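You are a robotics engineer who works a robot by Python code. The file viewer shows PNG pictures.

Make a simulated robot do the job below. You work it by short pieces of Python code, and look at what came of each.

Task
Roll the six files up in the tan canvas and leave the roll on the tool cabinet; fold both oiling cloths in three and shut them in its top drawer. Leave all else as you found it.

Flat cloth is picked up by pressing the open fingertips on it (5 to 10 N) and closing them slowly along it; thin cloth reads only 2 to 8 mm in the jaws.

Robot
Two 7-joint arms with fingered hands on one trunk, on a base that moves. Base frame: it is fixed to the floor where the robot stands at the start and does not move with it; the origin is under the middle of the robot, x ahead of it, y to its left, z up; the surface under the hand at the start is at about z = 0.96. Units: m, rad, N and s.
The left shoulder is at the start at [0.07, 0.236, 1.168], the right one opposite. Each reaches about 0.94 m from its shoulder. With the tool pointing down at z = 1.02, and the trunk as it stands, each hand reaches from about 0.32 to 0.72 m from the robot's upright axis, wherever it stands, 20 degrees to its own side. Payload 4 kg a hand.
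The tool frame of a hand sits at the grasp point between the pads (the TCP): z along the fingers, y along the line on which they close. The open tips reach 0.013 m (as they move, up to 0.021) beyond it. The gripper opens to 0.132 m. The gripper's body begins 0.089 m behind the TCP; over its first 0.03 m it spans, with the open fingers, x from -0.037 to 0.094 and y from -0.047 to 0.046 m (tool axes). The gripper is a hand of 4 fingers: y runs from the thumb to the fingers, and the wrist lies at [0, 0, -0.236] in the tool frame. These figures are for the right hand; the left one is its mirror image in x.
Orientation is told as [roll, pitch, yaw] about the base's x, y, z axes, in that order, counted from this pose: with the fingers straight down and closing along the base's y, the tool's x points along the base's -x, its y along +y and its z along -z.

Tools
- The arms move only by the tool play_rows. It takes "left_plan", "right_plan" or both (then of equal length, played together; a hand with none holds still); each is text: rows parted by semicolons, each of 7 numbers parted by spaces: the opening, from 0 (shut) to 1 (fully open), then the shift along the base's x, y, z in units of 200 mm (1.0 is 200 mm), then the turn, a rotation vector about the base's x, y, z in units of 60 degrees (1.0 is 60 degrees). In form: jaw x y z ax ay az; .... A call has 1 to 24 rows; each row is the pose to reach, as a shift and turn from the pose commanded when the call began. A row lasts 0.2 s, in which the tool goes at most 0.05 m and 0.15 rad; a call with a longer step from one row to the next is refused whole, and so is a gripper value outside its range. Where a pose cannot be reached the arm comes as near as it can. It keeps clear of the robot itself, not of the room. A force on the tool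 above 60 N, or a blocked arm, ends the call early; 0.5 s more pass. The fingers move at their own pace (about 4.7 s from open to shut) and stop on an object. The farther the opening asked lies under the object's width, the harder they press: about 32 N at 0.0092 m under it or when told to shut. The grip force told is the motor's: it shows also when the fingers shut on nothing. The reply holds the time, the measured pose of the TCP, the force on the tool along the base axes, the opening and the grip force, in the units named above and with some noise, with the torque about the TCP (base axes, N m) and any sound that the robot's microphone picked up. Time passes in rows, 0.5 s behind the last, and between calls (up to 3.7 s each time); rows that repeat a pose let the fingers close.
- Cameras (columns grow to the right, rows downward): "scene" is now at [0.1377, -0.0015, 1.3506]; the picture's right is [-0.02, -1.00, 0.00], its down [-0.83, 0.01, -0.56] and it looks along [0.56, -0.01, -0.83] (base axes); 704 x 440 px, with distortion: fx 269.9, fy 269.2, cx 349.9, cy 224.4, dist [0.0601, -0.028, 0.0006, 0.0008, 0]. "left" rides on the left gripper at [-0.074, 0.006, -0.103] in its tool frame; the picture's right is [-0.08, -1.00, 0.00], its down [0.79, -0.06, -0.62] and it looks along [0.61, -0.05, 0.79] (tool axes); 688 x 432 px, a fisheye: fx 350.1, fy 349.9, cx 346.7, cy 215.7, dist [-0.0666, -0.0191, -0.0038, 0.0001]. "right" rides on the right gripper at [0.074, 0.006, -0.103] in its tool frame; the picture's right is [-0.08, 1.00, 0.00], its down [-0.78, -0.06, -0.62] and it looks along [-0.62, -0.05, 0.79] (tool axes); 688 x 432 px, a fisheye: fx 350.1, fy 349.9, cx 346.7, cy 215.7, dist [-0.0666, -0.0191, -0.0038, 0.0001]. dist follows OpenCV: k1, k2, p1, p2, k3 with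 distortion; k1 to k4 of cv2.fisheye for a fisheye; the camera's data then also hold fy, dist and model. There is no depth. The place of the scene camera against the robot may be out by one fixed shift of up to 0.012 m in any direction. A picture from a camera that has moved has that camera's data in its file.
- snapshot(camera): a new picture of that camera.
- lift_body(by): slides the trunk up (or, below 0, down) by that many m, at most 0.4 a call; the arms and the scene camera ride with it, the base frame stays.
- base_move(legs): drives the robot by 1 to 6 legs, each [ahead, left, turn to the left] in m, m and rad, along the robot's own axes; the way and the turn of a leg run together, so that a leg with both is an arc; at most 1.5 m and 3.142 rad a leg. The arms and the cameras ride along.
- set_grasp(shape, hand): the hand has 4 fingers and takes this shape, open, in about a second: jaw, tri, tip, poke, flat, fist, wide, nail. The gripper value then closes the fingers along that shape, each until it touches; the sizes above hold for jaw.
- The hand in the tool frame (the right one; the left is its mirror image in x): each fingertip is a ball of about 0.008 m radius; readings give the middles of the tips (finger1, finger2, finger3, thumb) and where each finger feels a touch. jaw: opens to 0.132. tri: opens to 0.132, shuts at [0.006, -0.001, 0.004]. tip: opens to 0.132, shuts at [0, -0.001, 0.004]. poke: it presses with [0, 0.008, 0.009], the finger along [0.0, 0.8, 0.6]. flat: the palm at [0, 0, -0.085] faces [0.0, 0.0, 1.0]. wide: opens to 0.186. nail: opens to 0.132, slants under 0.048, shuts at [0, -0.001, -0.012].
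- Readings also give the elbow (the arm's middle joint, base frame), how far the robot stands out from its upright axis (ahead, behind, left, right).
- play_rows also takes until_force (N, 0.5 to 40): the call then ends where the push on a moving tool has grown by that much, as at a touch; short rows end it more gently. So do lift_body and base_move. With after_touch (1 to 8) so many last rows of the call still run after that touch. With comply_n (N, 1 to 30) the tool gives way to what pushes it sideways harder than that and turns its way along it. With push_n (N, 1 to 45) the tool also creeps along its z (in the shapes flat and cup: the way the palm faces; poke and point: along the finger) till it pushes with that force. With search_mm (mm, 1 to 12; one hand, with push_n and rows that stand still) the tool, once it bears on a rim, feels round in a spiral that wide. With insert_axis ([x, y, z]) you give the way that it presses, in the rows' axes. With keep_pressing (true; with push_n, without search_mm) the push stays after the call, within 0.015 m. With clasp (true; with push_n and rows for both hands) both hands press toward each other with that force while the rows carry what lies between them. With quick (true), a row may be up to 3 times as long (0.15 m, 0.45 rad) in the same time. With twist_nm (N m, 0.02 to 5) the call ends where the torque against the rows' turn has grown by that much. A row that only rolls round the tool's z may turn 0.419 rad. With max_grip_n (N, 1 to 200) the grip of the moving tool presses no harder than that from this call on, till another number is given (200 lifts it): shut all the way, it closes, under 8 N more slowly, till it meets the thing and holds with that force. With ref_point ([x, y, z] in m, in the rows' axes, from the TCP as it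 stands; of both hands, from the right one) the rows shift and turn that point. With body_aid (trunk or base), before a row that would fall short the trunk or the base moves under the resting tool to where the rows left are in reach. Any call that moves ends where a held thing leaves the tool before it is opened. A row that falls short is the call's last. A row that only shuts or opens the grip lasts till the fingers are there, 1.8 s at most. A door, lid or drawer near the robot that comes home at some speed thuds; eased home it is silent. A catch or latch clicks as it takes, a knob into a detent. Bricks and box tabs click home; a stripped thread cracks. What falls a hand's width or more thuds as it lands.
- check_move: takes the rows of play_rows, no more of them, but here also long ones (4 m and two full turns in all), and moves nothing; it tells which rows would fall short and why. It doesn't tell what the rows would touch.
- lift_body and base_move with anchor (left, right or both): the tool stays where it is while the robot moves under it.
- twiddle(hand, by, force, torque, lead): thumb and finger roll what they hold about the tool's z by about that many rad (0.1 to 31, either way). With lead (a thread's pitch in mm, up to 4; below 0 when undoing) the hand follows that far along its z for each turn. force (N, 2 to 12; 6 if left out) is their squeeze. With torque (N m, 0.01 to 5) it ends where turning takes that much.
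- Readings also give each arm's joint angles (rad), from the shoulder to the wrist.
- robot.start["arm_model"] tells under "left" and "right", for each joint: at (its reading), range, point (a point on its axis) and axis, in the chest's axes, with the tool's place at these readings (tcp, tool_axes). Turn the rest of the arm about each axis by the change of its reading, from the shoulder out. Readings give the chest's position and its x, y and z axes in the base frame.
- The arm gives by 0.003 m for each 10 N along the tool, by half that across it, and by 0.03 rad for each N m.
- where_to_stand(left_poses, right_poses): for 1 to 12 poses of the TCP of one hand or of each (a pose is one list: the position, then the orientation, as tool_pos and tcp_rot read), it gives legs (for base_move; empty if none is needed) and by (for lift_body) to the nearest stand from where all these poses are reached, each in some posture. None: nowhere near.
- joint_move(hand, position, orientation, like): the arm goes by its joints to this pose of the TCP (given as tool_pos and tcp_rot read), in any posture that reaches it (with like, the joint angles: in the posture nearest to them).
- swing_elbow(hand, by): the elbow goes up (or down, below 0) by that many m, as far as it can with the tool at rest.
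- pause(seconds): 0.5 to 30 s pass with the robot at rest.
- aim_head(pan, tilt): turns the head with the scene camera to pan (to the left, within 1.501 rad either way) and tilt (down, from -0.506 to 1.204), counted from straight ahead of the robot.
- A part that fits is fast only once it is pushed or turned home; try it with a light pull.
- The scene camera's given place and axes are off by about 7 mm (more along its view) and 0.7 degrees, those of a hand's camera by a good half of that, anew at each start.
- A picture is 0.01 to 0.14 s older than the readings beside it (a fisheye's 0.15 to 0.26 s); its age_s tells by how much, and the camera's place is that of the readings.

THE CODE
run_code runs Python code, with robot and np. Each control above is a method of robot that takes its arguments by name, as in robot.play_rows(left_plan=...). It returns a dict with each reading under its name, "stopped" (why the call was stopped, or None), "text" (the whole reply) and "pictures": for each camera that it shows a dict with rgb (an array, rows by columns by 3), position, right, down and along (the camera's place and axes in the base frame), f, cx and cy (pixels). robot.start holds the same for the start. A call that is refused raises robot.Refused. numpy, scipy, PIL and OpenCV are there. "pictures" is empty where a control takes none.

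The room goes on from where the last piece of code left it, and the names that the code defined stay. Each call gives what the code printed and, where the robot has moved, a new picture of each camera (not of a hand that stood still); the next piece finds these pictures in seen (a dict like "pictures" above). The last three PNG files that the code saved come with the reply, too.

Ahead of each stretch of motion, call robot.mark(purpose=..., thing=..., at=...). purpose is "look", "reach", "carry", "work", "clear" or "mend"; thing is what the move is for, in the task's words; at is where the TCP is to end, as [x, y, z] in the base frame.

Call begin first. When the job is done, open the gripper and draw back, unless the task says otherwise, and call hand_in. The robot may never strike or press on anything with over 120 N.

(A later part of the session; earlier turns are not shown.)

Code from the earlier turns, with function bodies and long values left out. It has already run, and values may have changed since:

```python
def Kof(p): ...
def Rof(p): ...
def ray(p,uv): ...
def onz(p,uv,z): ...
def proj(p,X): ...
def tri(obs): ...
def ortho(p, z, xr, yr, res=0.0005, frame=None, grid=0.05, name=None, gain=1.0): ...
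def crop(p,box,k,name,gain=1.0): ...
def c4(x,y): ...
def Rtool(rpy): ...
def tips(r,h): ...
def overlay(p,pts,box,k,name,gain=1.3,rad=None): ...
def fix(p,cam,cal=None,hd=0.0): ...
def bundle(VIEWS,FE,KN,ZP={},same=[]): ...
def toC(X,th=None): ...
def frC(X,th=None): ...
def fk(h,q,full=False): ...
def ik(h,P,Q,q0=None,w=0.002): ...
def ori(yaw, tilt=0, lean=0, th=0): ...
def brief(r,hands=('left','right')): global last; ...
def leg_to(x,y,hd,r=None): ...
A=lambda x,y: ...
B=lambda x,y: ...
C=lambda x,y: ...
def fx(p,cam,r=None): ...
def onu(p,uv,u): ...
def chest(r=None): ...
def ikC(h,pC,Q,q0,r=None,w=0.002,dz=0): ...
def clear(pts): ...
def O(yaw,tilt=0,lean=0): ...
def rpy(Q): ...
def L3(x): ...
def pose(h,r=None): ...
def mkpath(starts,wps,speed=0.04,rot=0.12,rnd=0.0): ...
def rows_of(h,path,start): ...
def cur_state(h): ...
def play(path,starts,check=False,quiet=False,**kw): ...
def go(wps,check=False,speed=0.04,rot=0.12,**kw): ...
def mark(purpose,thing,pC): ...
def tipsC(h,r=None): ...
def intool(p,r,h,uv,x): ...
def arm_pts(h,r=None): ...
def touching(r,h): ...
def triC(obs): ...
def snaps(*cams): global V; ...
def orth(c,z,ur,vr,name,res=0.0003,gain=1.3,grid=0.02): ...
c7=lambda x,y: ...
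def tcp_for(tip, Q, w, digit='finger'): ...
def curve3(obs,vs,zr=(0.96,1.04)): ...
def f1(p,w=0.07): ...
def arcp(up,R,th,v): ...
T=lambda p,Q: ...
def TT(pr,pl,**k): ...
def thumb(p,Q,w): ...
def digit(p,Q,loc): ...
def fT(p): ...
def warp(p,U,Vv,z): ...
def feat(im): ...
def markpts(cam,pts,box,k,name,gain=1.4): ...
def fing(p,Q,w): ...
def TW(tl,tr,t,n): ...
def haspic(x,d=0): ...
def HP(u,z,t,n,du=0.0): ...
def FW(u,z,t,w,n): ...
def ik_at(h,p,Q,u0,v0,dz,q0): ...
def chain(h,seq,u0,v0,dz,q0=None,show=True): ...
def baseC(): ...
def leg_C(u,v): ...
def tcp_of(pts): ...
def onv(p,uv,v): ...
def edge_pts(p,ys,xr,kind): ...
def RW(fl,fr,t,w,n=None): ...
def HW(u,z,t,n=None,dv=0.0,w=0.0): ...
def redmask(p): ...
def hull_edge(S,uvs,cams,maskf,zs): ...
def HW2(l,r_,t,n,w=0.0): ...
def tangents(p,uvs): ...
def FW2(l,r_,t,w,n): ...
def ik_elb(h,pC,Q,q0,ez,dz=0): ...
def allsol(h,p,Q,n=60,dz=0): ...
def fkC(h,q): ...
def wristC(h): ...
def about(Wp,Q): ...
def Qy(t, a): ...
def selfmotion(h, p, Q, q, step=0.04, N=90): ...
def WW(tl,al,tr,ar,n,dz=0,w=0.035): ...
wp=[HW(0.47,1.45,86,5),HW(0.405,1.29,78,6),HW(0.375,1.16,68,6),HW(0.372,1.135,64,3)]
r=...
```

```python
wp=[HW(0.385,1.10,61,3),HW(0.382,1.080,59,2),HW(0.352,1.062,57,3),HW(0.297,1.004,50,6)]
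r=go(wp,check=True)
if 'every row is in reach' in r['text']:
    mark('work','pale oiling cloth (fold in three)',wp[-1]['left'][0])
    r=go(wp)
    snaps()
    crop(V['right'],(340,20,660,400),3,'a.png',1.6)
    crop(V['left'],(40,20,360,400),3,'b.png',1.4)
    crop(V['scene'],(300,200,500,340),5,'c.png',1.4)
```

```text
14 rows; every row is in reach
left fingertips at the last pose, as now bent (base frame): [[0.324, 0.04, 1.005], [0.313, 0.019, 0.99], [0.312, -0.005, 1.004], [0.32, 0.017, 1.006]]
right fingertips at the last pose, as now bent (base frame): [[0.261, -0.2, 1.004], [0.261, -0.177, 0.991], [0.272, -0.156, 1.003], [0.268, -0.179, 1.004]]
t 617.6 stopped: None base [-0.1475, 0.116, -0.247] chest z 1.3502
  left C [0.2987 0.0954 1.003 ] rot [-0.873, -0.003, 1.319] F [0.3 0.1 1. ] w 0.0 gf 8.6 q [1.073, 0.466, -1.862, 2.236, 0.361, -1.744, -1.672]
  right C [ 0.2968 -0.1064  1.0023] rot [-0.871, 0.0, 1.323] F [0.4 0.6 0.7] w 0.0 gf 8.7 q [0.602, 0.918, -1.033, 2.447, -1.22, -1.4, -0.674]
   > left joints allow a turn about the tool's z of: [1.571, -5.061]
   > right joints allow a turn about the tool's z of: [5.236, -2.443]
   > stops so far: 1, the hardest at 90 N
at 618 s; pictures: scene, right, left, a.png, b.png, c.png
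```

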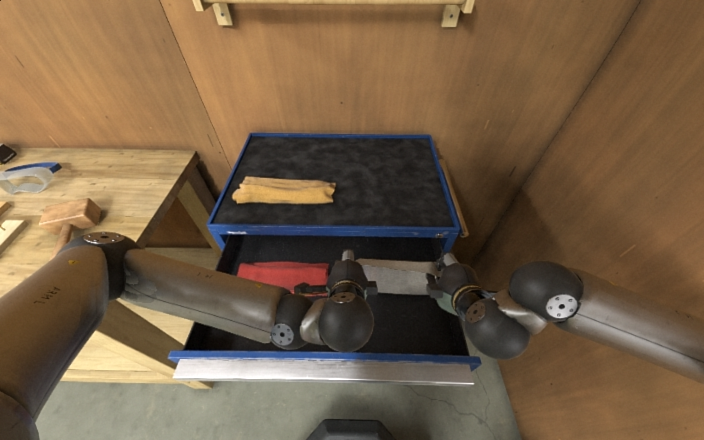

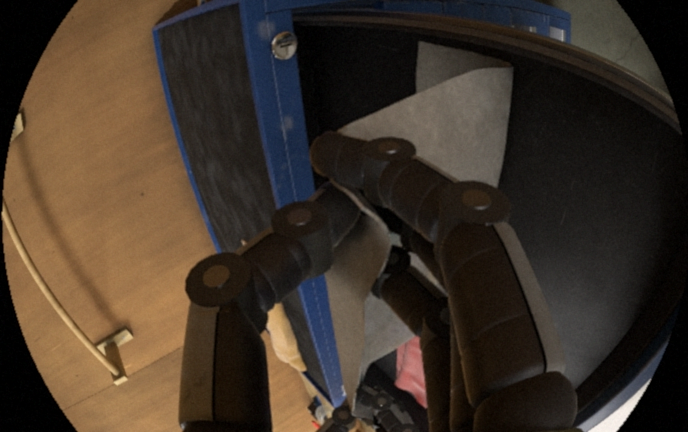

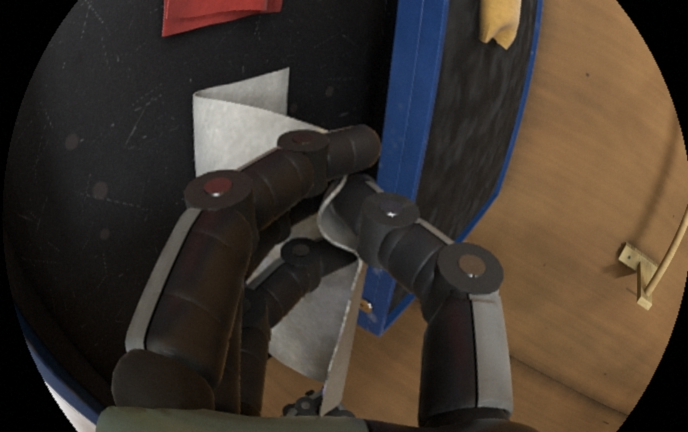

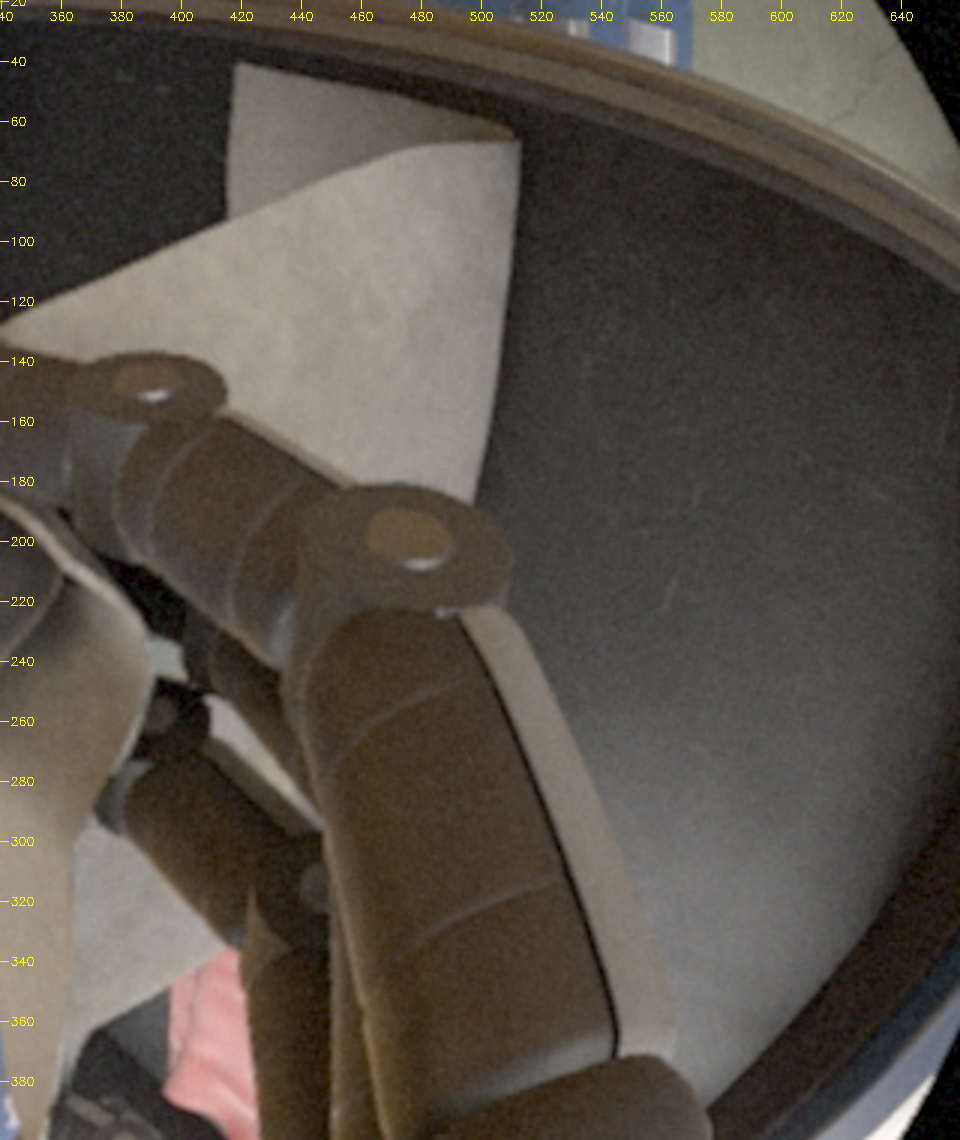

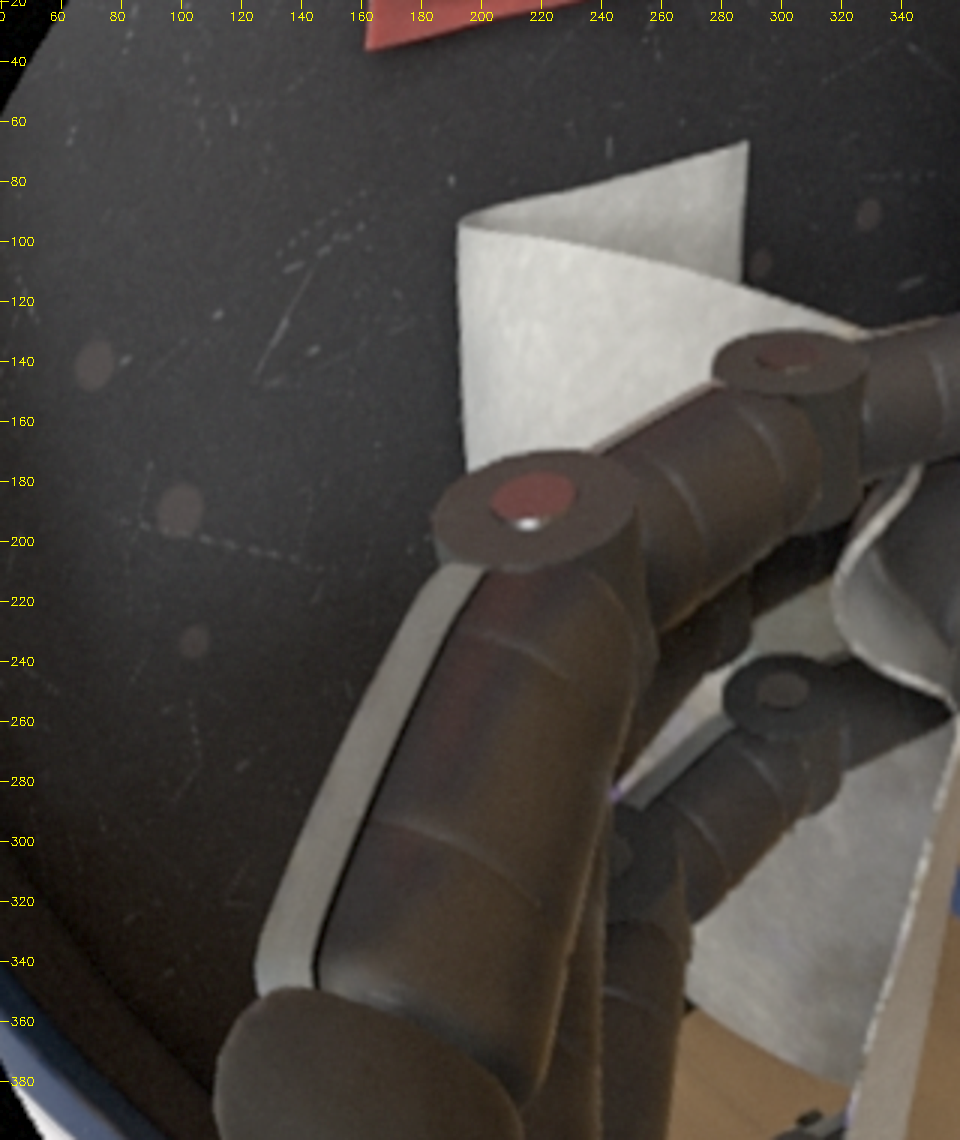

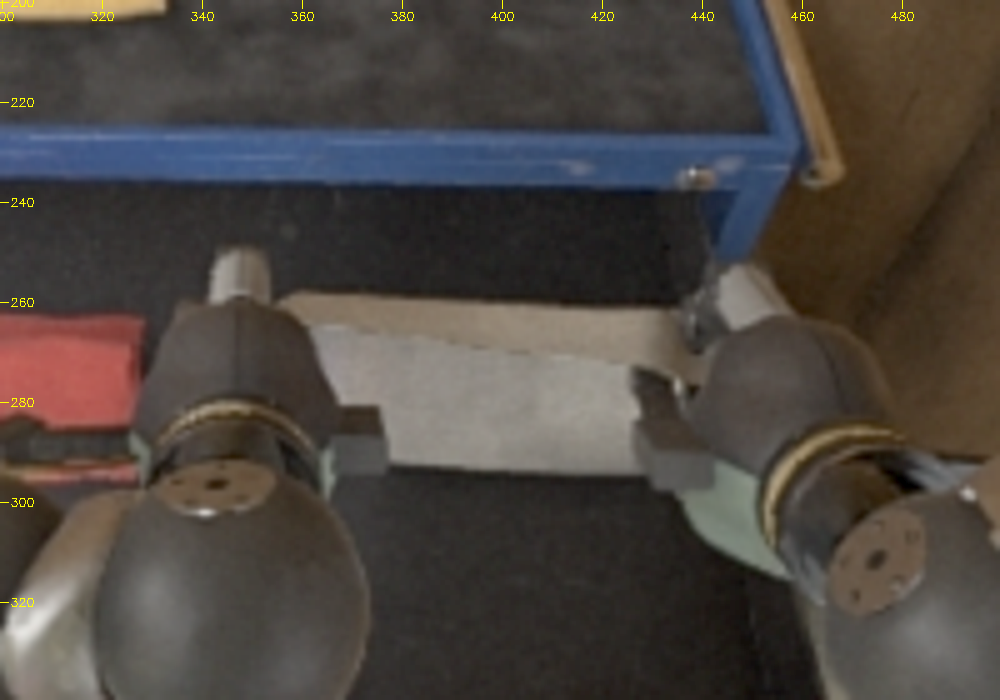

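```python
print('left corner',toC(onz(V['left'],(288.5,66.5),0.853)),'bend',toC(onz(V['left'],[(192,96),(195,170)],0.862)).round(4).tolist())
print('right corner',toC(onz(V['right'],(418.5,41),0.853)),toC(onz(V['right'],(415,90),0.853)),'bend',toC(onz(V['right'],[(512.5,67),(498,185)],0.862)).round(4).tolist())
print('scene bend',toC(onz(V['scene'],[(380,292.5),(425,294.5)],0.862)).round(4).tolist())
print('red near corner',toC(onz(V['left'],(161.5,36),0.855)))
```

```text
left corner [0.4056 0.1032 0.853 ] bend [[0.3114, 0.1033, 0.862], [0.3064, 0.0481, 0.862]]
right corner [ 0.3859 -0.1417  0.853 ] [ 0.3901 -0.0987  0.853 ] bend [[0.3018, -0.1406, 0.862], [0.3009, -0.052, 0.862]]
scene bend [[0.3056, 0.0111, 0.862], [0.3032, -0.1071, 0.862]]
red near corner [0.2942 0.1499 0.855 ]
at 618 s; pictures: none, as the robot has not moved
```

```python
wp=[HW2((0.346,0.962),(0.340,0.962),46,5),HW2((0.389,0.910),(0.379,0.910),41,5)]
r=go(wp,check=True)
if 'every row is in reach' in r['text']:
    mark('work','pale oiling cloth (fold in three)',wp[-1]['left'][0])
    r=go(wp)
    snaps()
    crop(V['right'],(300,20,660,400),3,'a.png',1.6)
    crop(V['left'],(40,20,400,400),3,'b.png',1.4)
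    crop(V['scene'],(300,200,500,340),5,'c.png',1.4)
```

```text
10 rows; every row is in reach
left fingertips at the last pose, as now bent (base frame): [[0.413, 0.017, 0.91], [0.4, -0.004, 0.896], [0.401, -0.028, 0.909], [0.409, -0.006, 0.91]]
right fingertips at the last pose, as now bent (base frame): [[0.341, -0.221, 0.909], [0.339, -0.197, 0.897], [0.351, -0.176, 0.909], [0.348, -0.199, 0.909]]
t 620.4 stopped: None base [-0.1475, 0.116, -0.247] chest z 1.3499
  left C [0.3898 0.0953 0.9081] rot [-0.712, -0.003, 1.321] F [-0. -1.  1.] w 0.0 gf 8.6 q [0.527, 0.377, -1.211, 1.834, 0.302, -1.412, -2.208]
  right C [ 0.379  -0.1067  0.9079] rot [-0.717, 0.0, 1.323] F [0.3 1.6 0.6] w 0.0 gf 9.0 q [1.339, 0.82, -1.983, 2.042, -0.588, -1.014, -0.766]
   > left joints allow a turn about the tool's z of: [3.316, -2.793]
   > right joints allow a turn about the tool's z of: [6.283, -2.618]
   > stops so far: 1, the hardest at 90 N
at 620 s; pictures: scene, right, left, a.png, b.png, c.png
```

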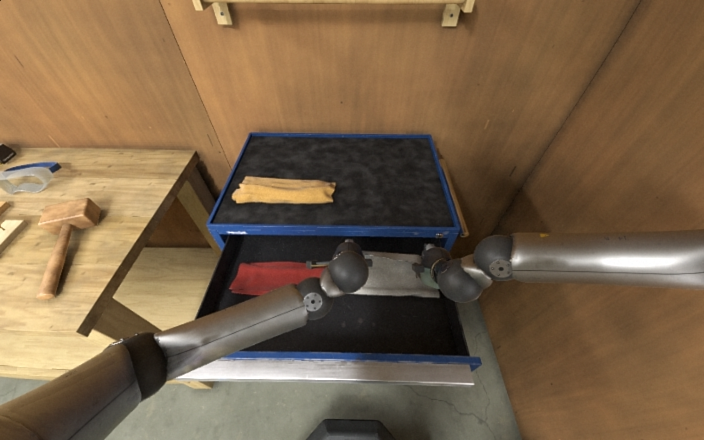

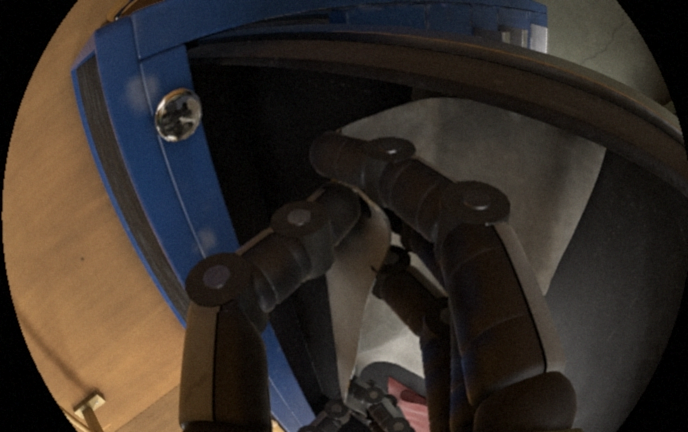

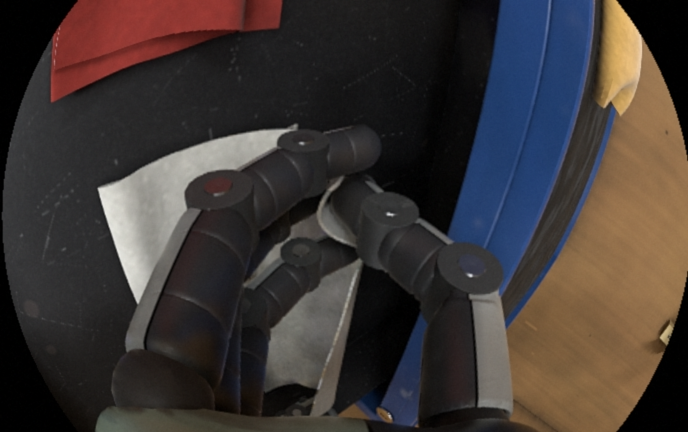

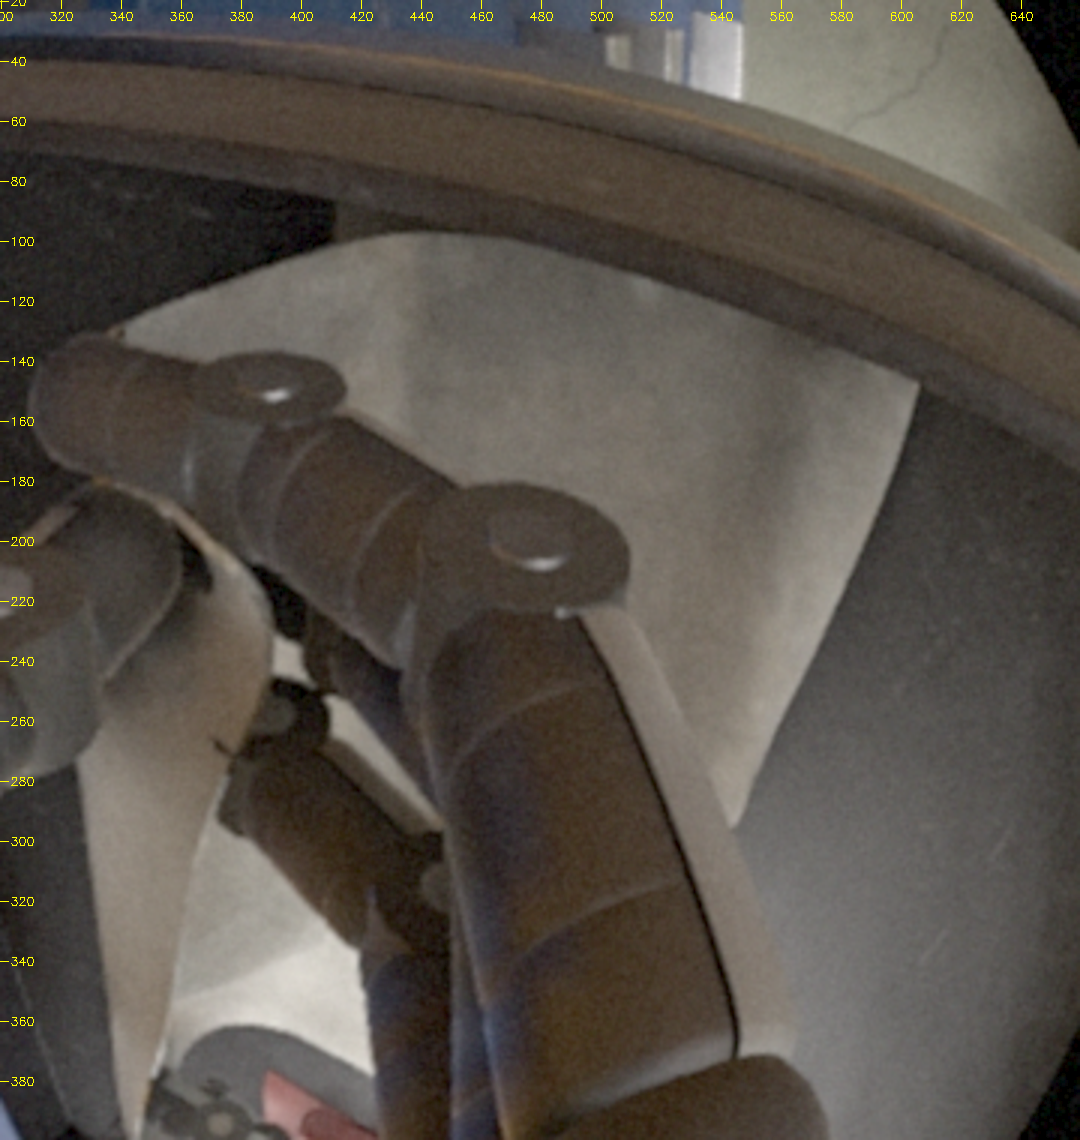

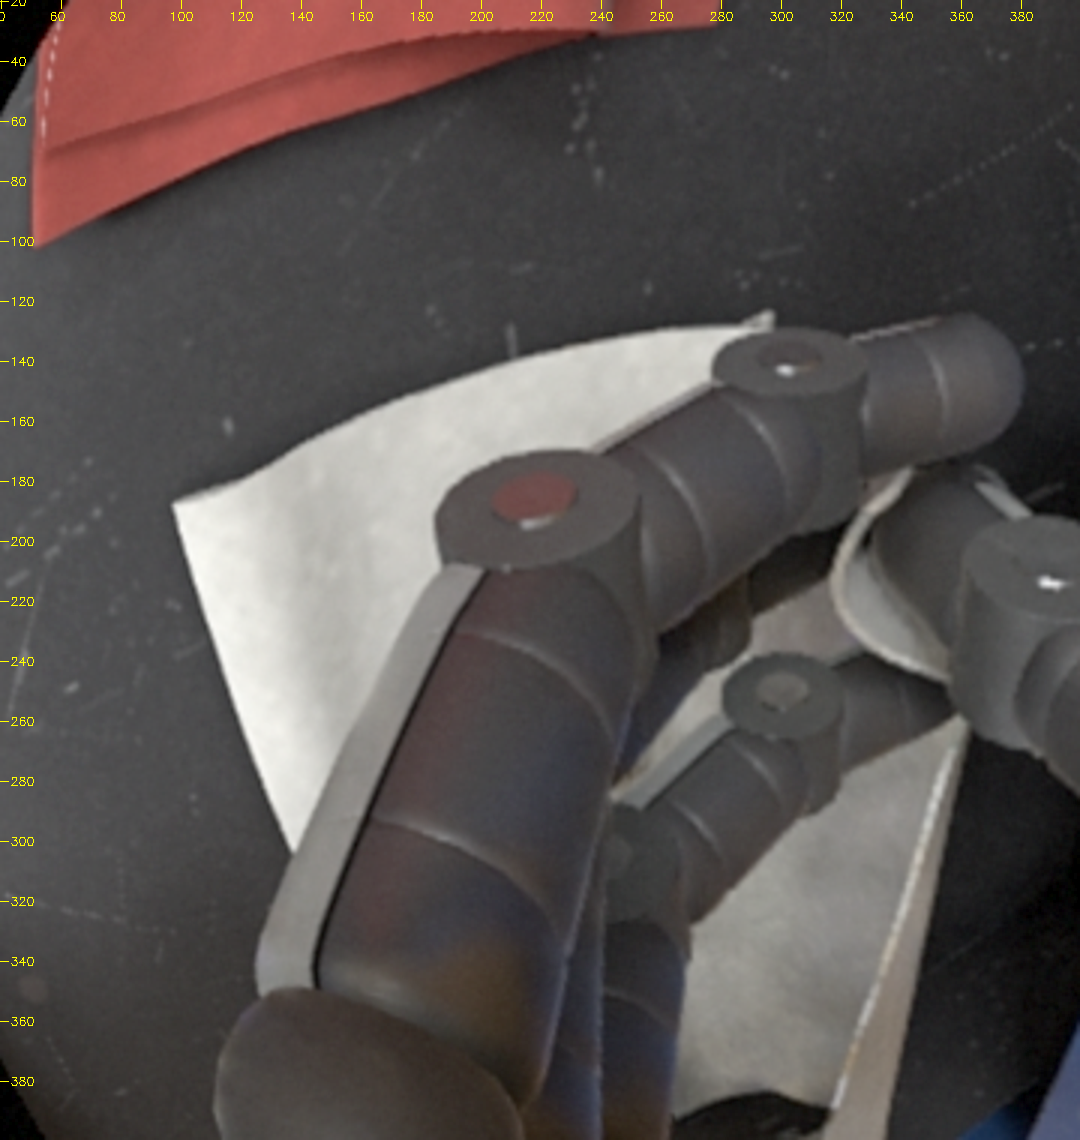

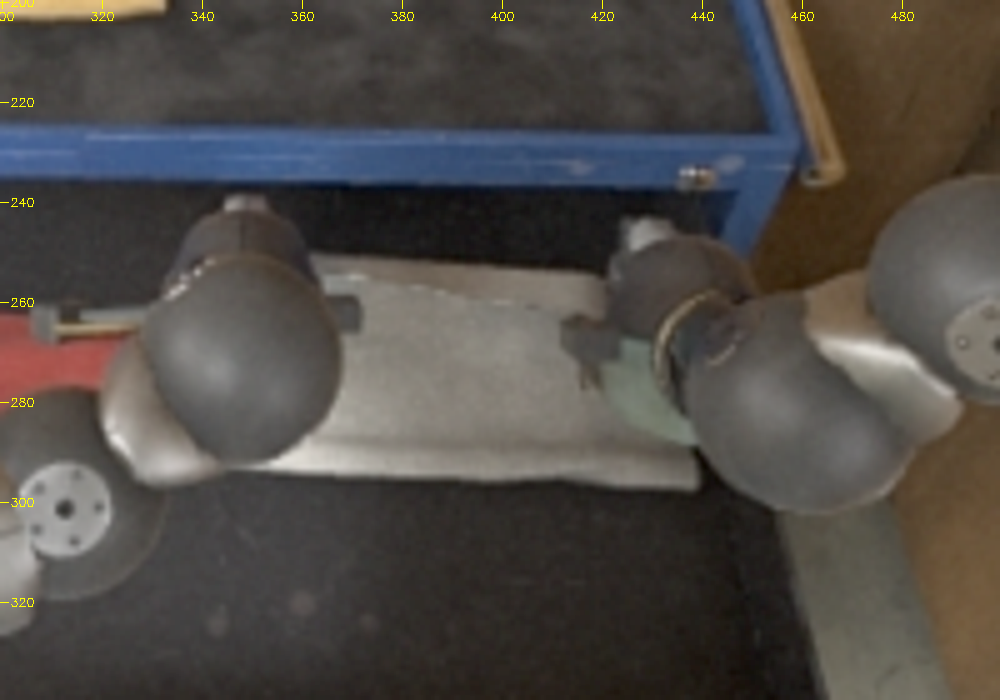

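```python
print('bend L',toC(onz(V['left'],(98,188),0.86)),'R',toC(onz(V['right'],(605,147),0.86)),toC(onz(V['scene'],[(360,294),(438,297)],0.86)).round(3).tolist())
wp=[HW2((0.368,0.897),(0.358,0.897),37,3),HW2((0.343,0.887),(0.333,0.887),33,4)]
r=go(wp,check=True)
if 'every row is in reach' in r['text']:
    mark('work','pale oiling cloth (fold in three)',wp[-1]['left'][0])
    r=go(wp)
    snaps()
    crop(V['right'],(260,20,620,400),3,'a.png',1.8)
    crop(V['left'],(80,20,440,400),3,'b.png',1.4)
    crop(V['scene'],(300,200,500,340),5,'c.png',1.4)
```

```text
bend L [0.3074 0.1085 0.86  ] R [ 0.2987 -0.1428  0.86  ] [[0.301, 0.064, 0.86], [0.298, -0.14, 0.86]]
7 rows; every row is in reach
left fingertips at the last pose, as now bent (base frame): [[0.369, 0.028, 0.886], [0.354, 0.008, 0.874], [0.357, -0.016, 0.886], [0.364, 0.005, 0.886]]
right fingertips at the last pose, as now bent (base frame): [[0.296, -0.209, 0.886], [0.293, -0.185, 0.875], [0.307, -0.165, 0.885], [0.303, -0.187, 0.885]]
t 622.8 stopped: None base [-0.1475, 0.116, -0.247] chest z 1.3498
  left C [0.3444 0.0952 0.8855] rot [-0.578, 0.0, 1.318] F [ 0.1 -1.   0.7] w 0.0 gf 9.0 q [0.379, 0.342, -1.084, 1.881, 0.227, -1.482, -2.26]
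  right C [ 0.3328 -0.1065  0.8858] rot [-0.576, -0.003, 1.325] F [0.4 1.4 0.4] w 0.0 gf 9.5 q [1.311, 0.813, -1.95, 2.077, -0.798, -0.944, -0.592]
   > left joints allow a turn about the tool's z of: [3.316, -3.316]
   > right joints allow a turn about the tool's z of: [6.283, -2.793]
   > stops so far: 1, the hardest at 90 N
at 623 s; pictures: scene, right, left, a.png, b.png, c.png
```

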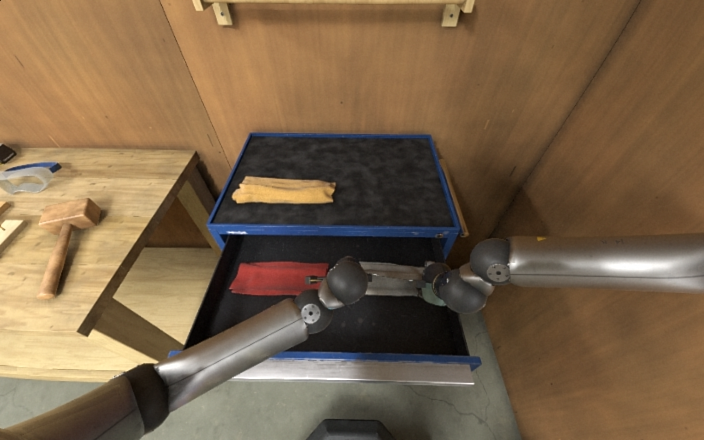

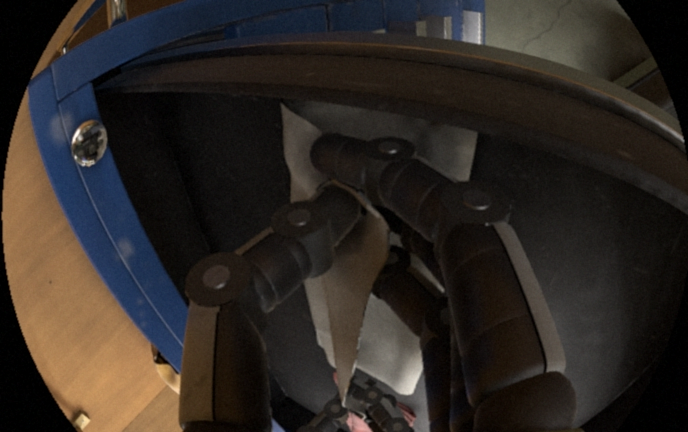

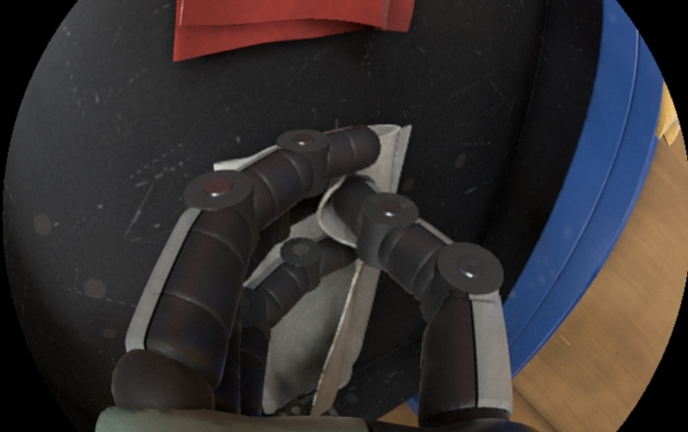

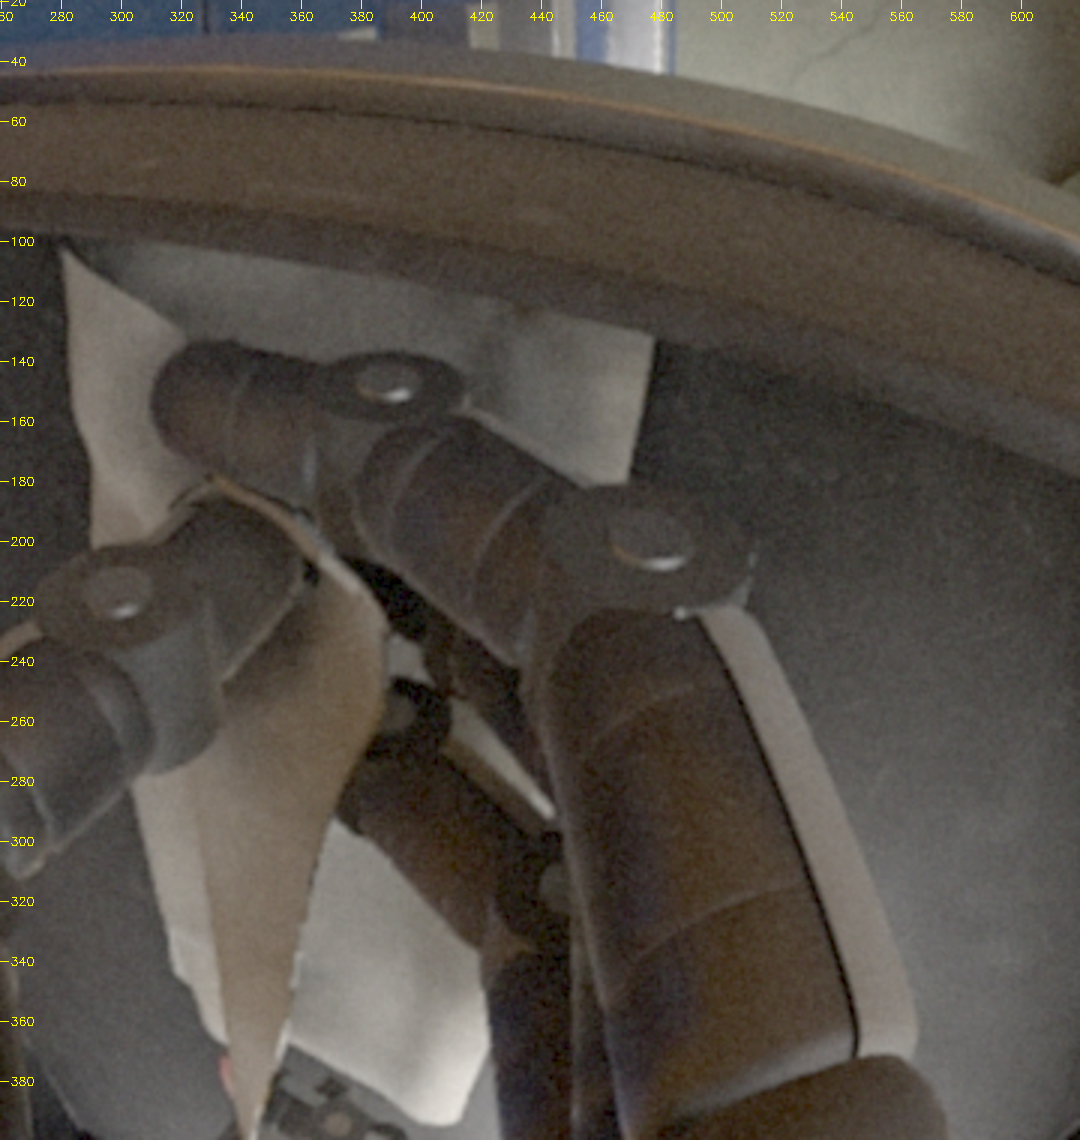

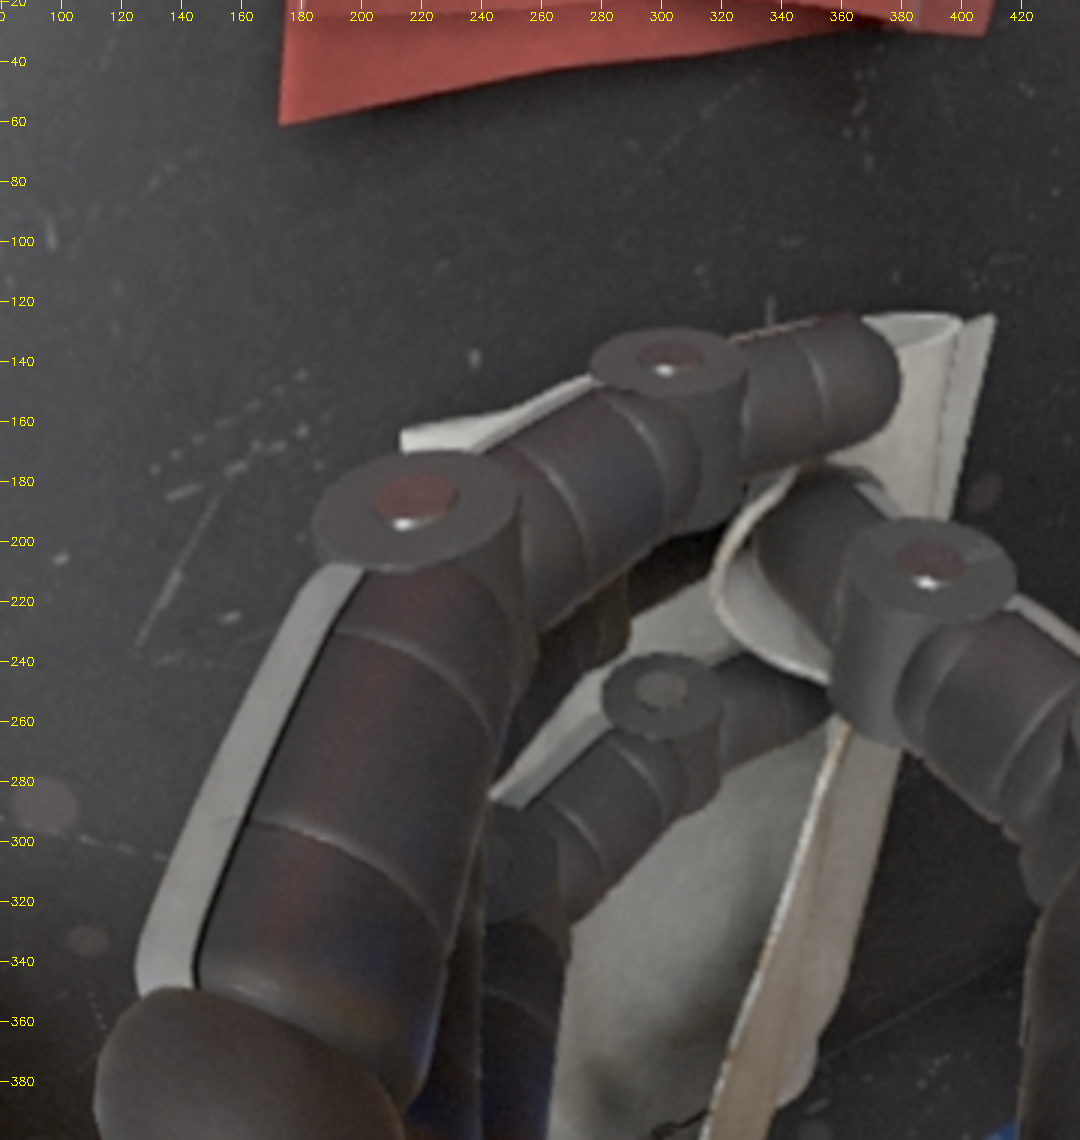

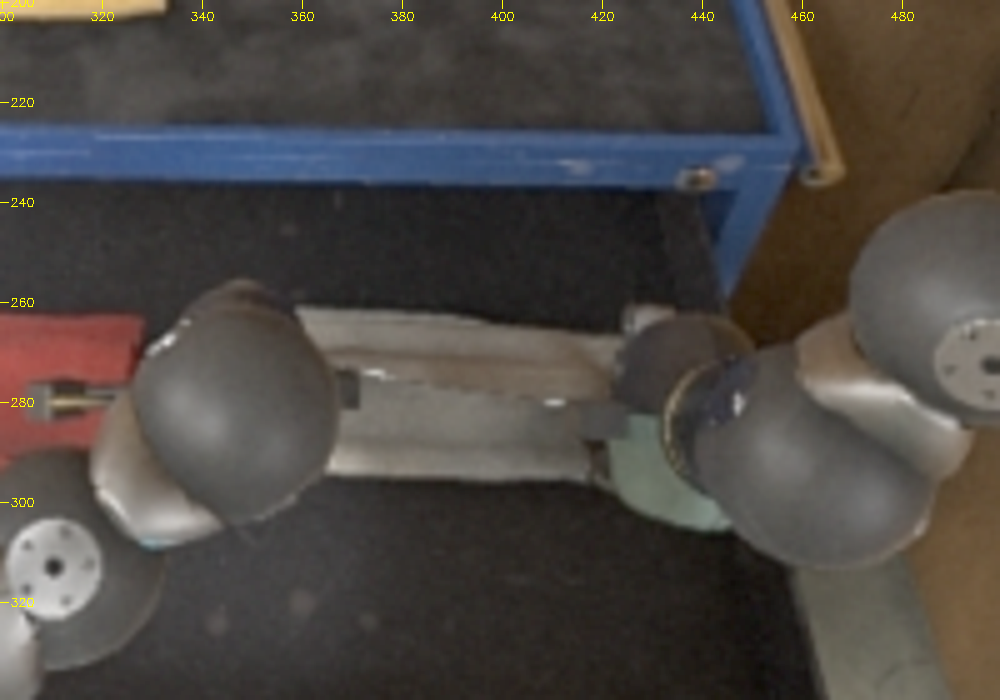

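```python
wp=[FW2((0.339,0.878),(0.329,0.878),33,0.015,3),FW2((0.339,0.877),(0.329,0.877),33,0.03,3),FW2((0.337,0.877),(0.327,0.877),33,0.03,3),
    FW2((0.296,0.877),(0.286,0.877),33,0.03,4),FW2((0.275,0.905),(0.265,0.905),33,0.03,2),FW2((0.25,0.99),(0.24,0.99),35,0.03,3)]
r=go(wp,check=True)
if 'every row is in reach' in r['text']:
    mark('clear','pale oiling cloth',wp[-1]['left'][0])
    r=go(wp)
    snaps()
    crop(V['right'],(160,20,520,400),3,'a.png',1.8)
    crop(V['left'],(180,20,540,400),3,'b.png',1.4)
    crop(V['scene'],(200,200,500,340),4,'c.png',1.4)
```

```text
18 rows; right hand would fall short: row 18 (row 18: joint 4, 5 at its end (1 is at the shoulder); short by 0.003 m and 0.0 rad; the last pose is in reach with the trunk moved by 0.05 m; with body_aid the robot looks for a place from which the rows are in reach)
left fingertips at the last pose, as now bent (base frame): [[0.294, 0.047, 1.007], [0.279, 0.027, 0.993], [0.282, 0.003, 1.006], [0.29, 0.025, 1.006]]
right fingertips at the last pose, as now bent (base frame): [[0.222, -0.19, 1.006], [0.218, -0.166, 0.995], [0.232, -0.146, 1.005], [0.229, -0.168, 1.006]]
at 623 s; pictures: scene
```

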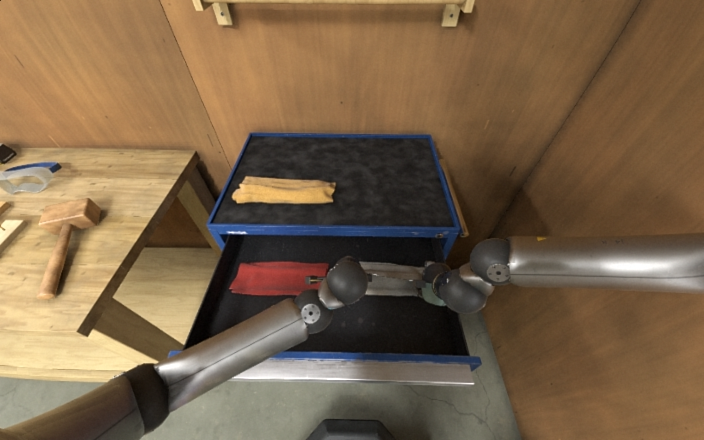

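```python
wp=[FW2((0.339,0.878),(0.329,0.878),33,0.015,3),FW2((0.339,0.877),(0.329,0.877),33,0.03,3),FW2((0.337,0.877),(0.327,0.877),33,0.03,3),
    FW2((0.296,0.877),(0.286,0.877),33,0.03,4),FW2((0.275,0.905),(0.268,0.905),34,0.03,2),FW2((0.255,0.965),(0.255,0.965),40,0.03,3)]
r=go(wp,check=True)
if 'every row is in reach' in r['text']:
    mark('clear','pale oiling cloth',wp[-1]['left'][0])
    r=go(wp)
    snaps()
    crop(V['right'],(160,20,520,400),3,'a.png',1.8)
    crop(V['left'],(180,20,540,400),3,'b.png',1.4)
    crop(V['scene'],(200,200,500,340),4,'c.png',1.4)
```

```text
18 rows; every row is in reach
left fingertips at the last pose, as now bent (base frame): [[0.297, 0.046, 0.983], [0.283, 0.026, 0.969], [0.285, 0.002, 0.983], [0.293, 0.024, 0.983]]
right fingertips at the last pose, as now bent (base frame): [[0.235, -0.194, 0.983], [0.232, -0.169, 0.971], [0.245, -0.149, 0.982], [0.242, -0.172, 0.983]]
t 627.5 stopped: None base [-0.1475, 0.116, -0.247] chest z 1.3498
  left C [0.2707 0.0955 0.9826] rot [-0.698, 0.0, 1.319] F [0.1 0.4 1.1] w 0.0288 gf 0.0 q [0.719, 0.485, -1.503, 2.25, 0.253, -1.77, -1.881]
  right C [ 0.2702 -0.1073  0.9824] rot [-0.693, -0.002, 1.321] F [-0.1  0.1  0.6] w 0.0301 gf 0.0 q [1.564, 0.653, -2.073, 2.456, -1.463, -1.068, 0.33]
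   > left joints allow a turn about the tool's z of: [1.222, -5.236]
   > right joints allow a turn about the tool's z of: [2.618, -3.491]
   > stops so far: 1, the hardest at 90 N
at 628 s; pictures: scene, right, left, a.png, b.png, c.png
```

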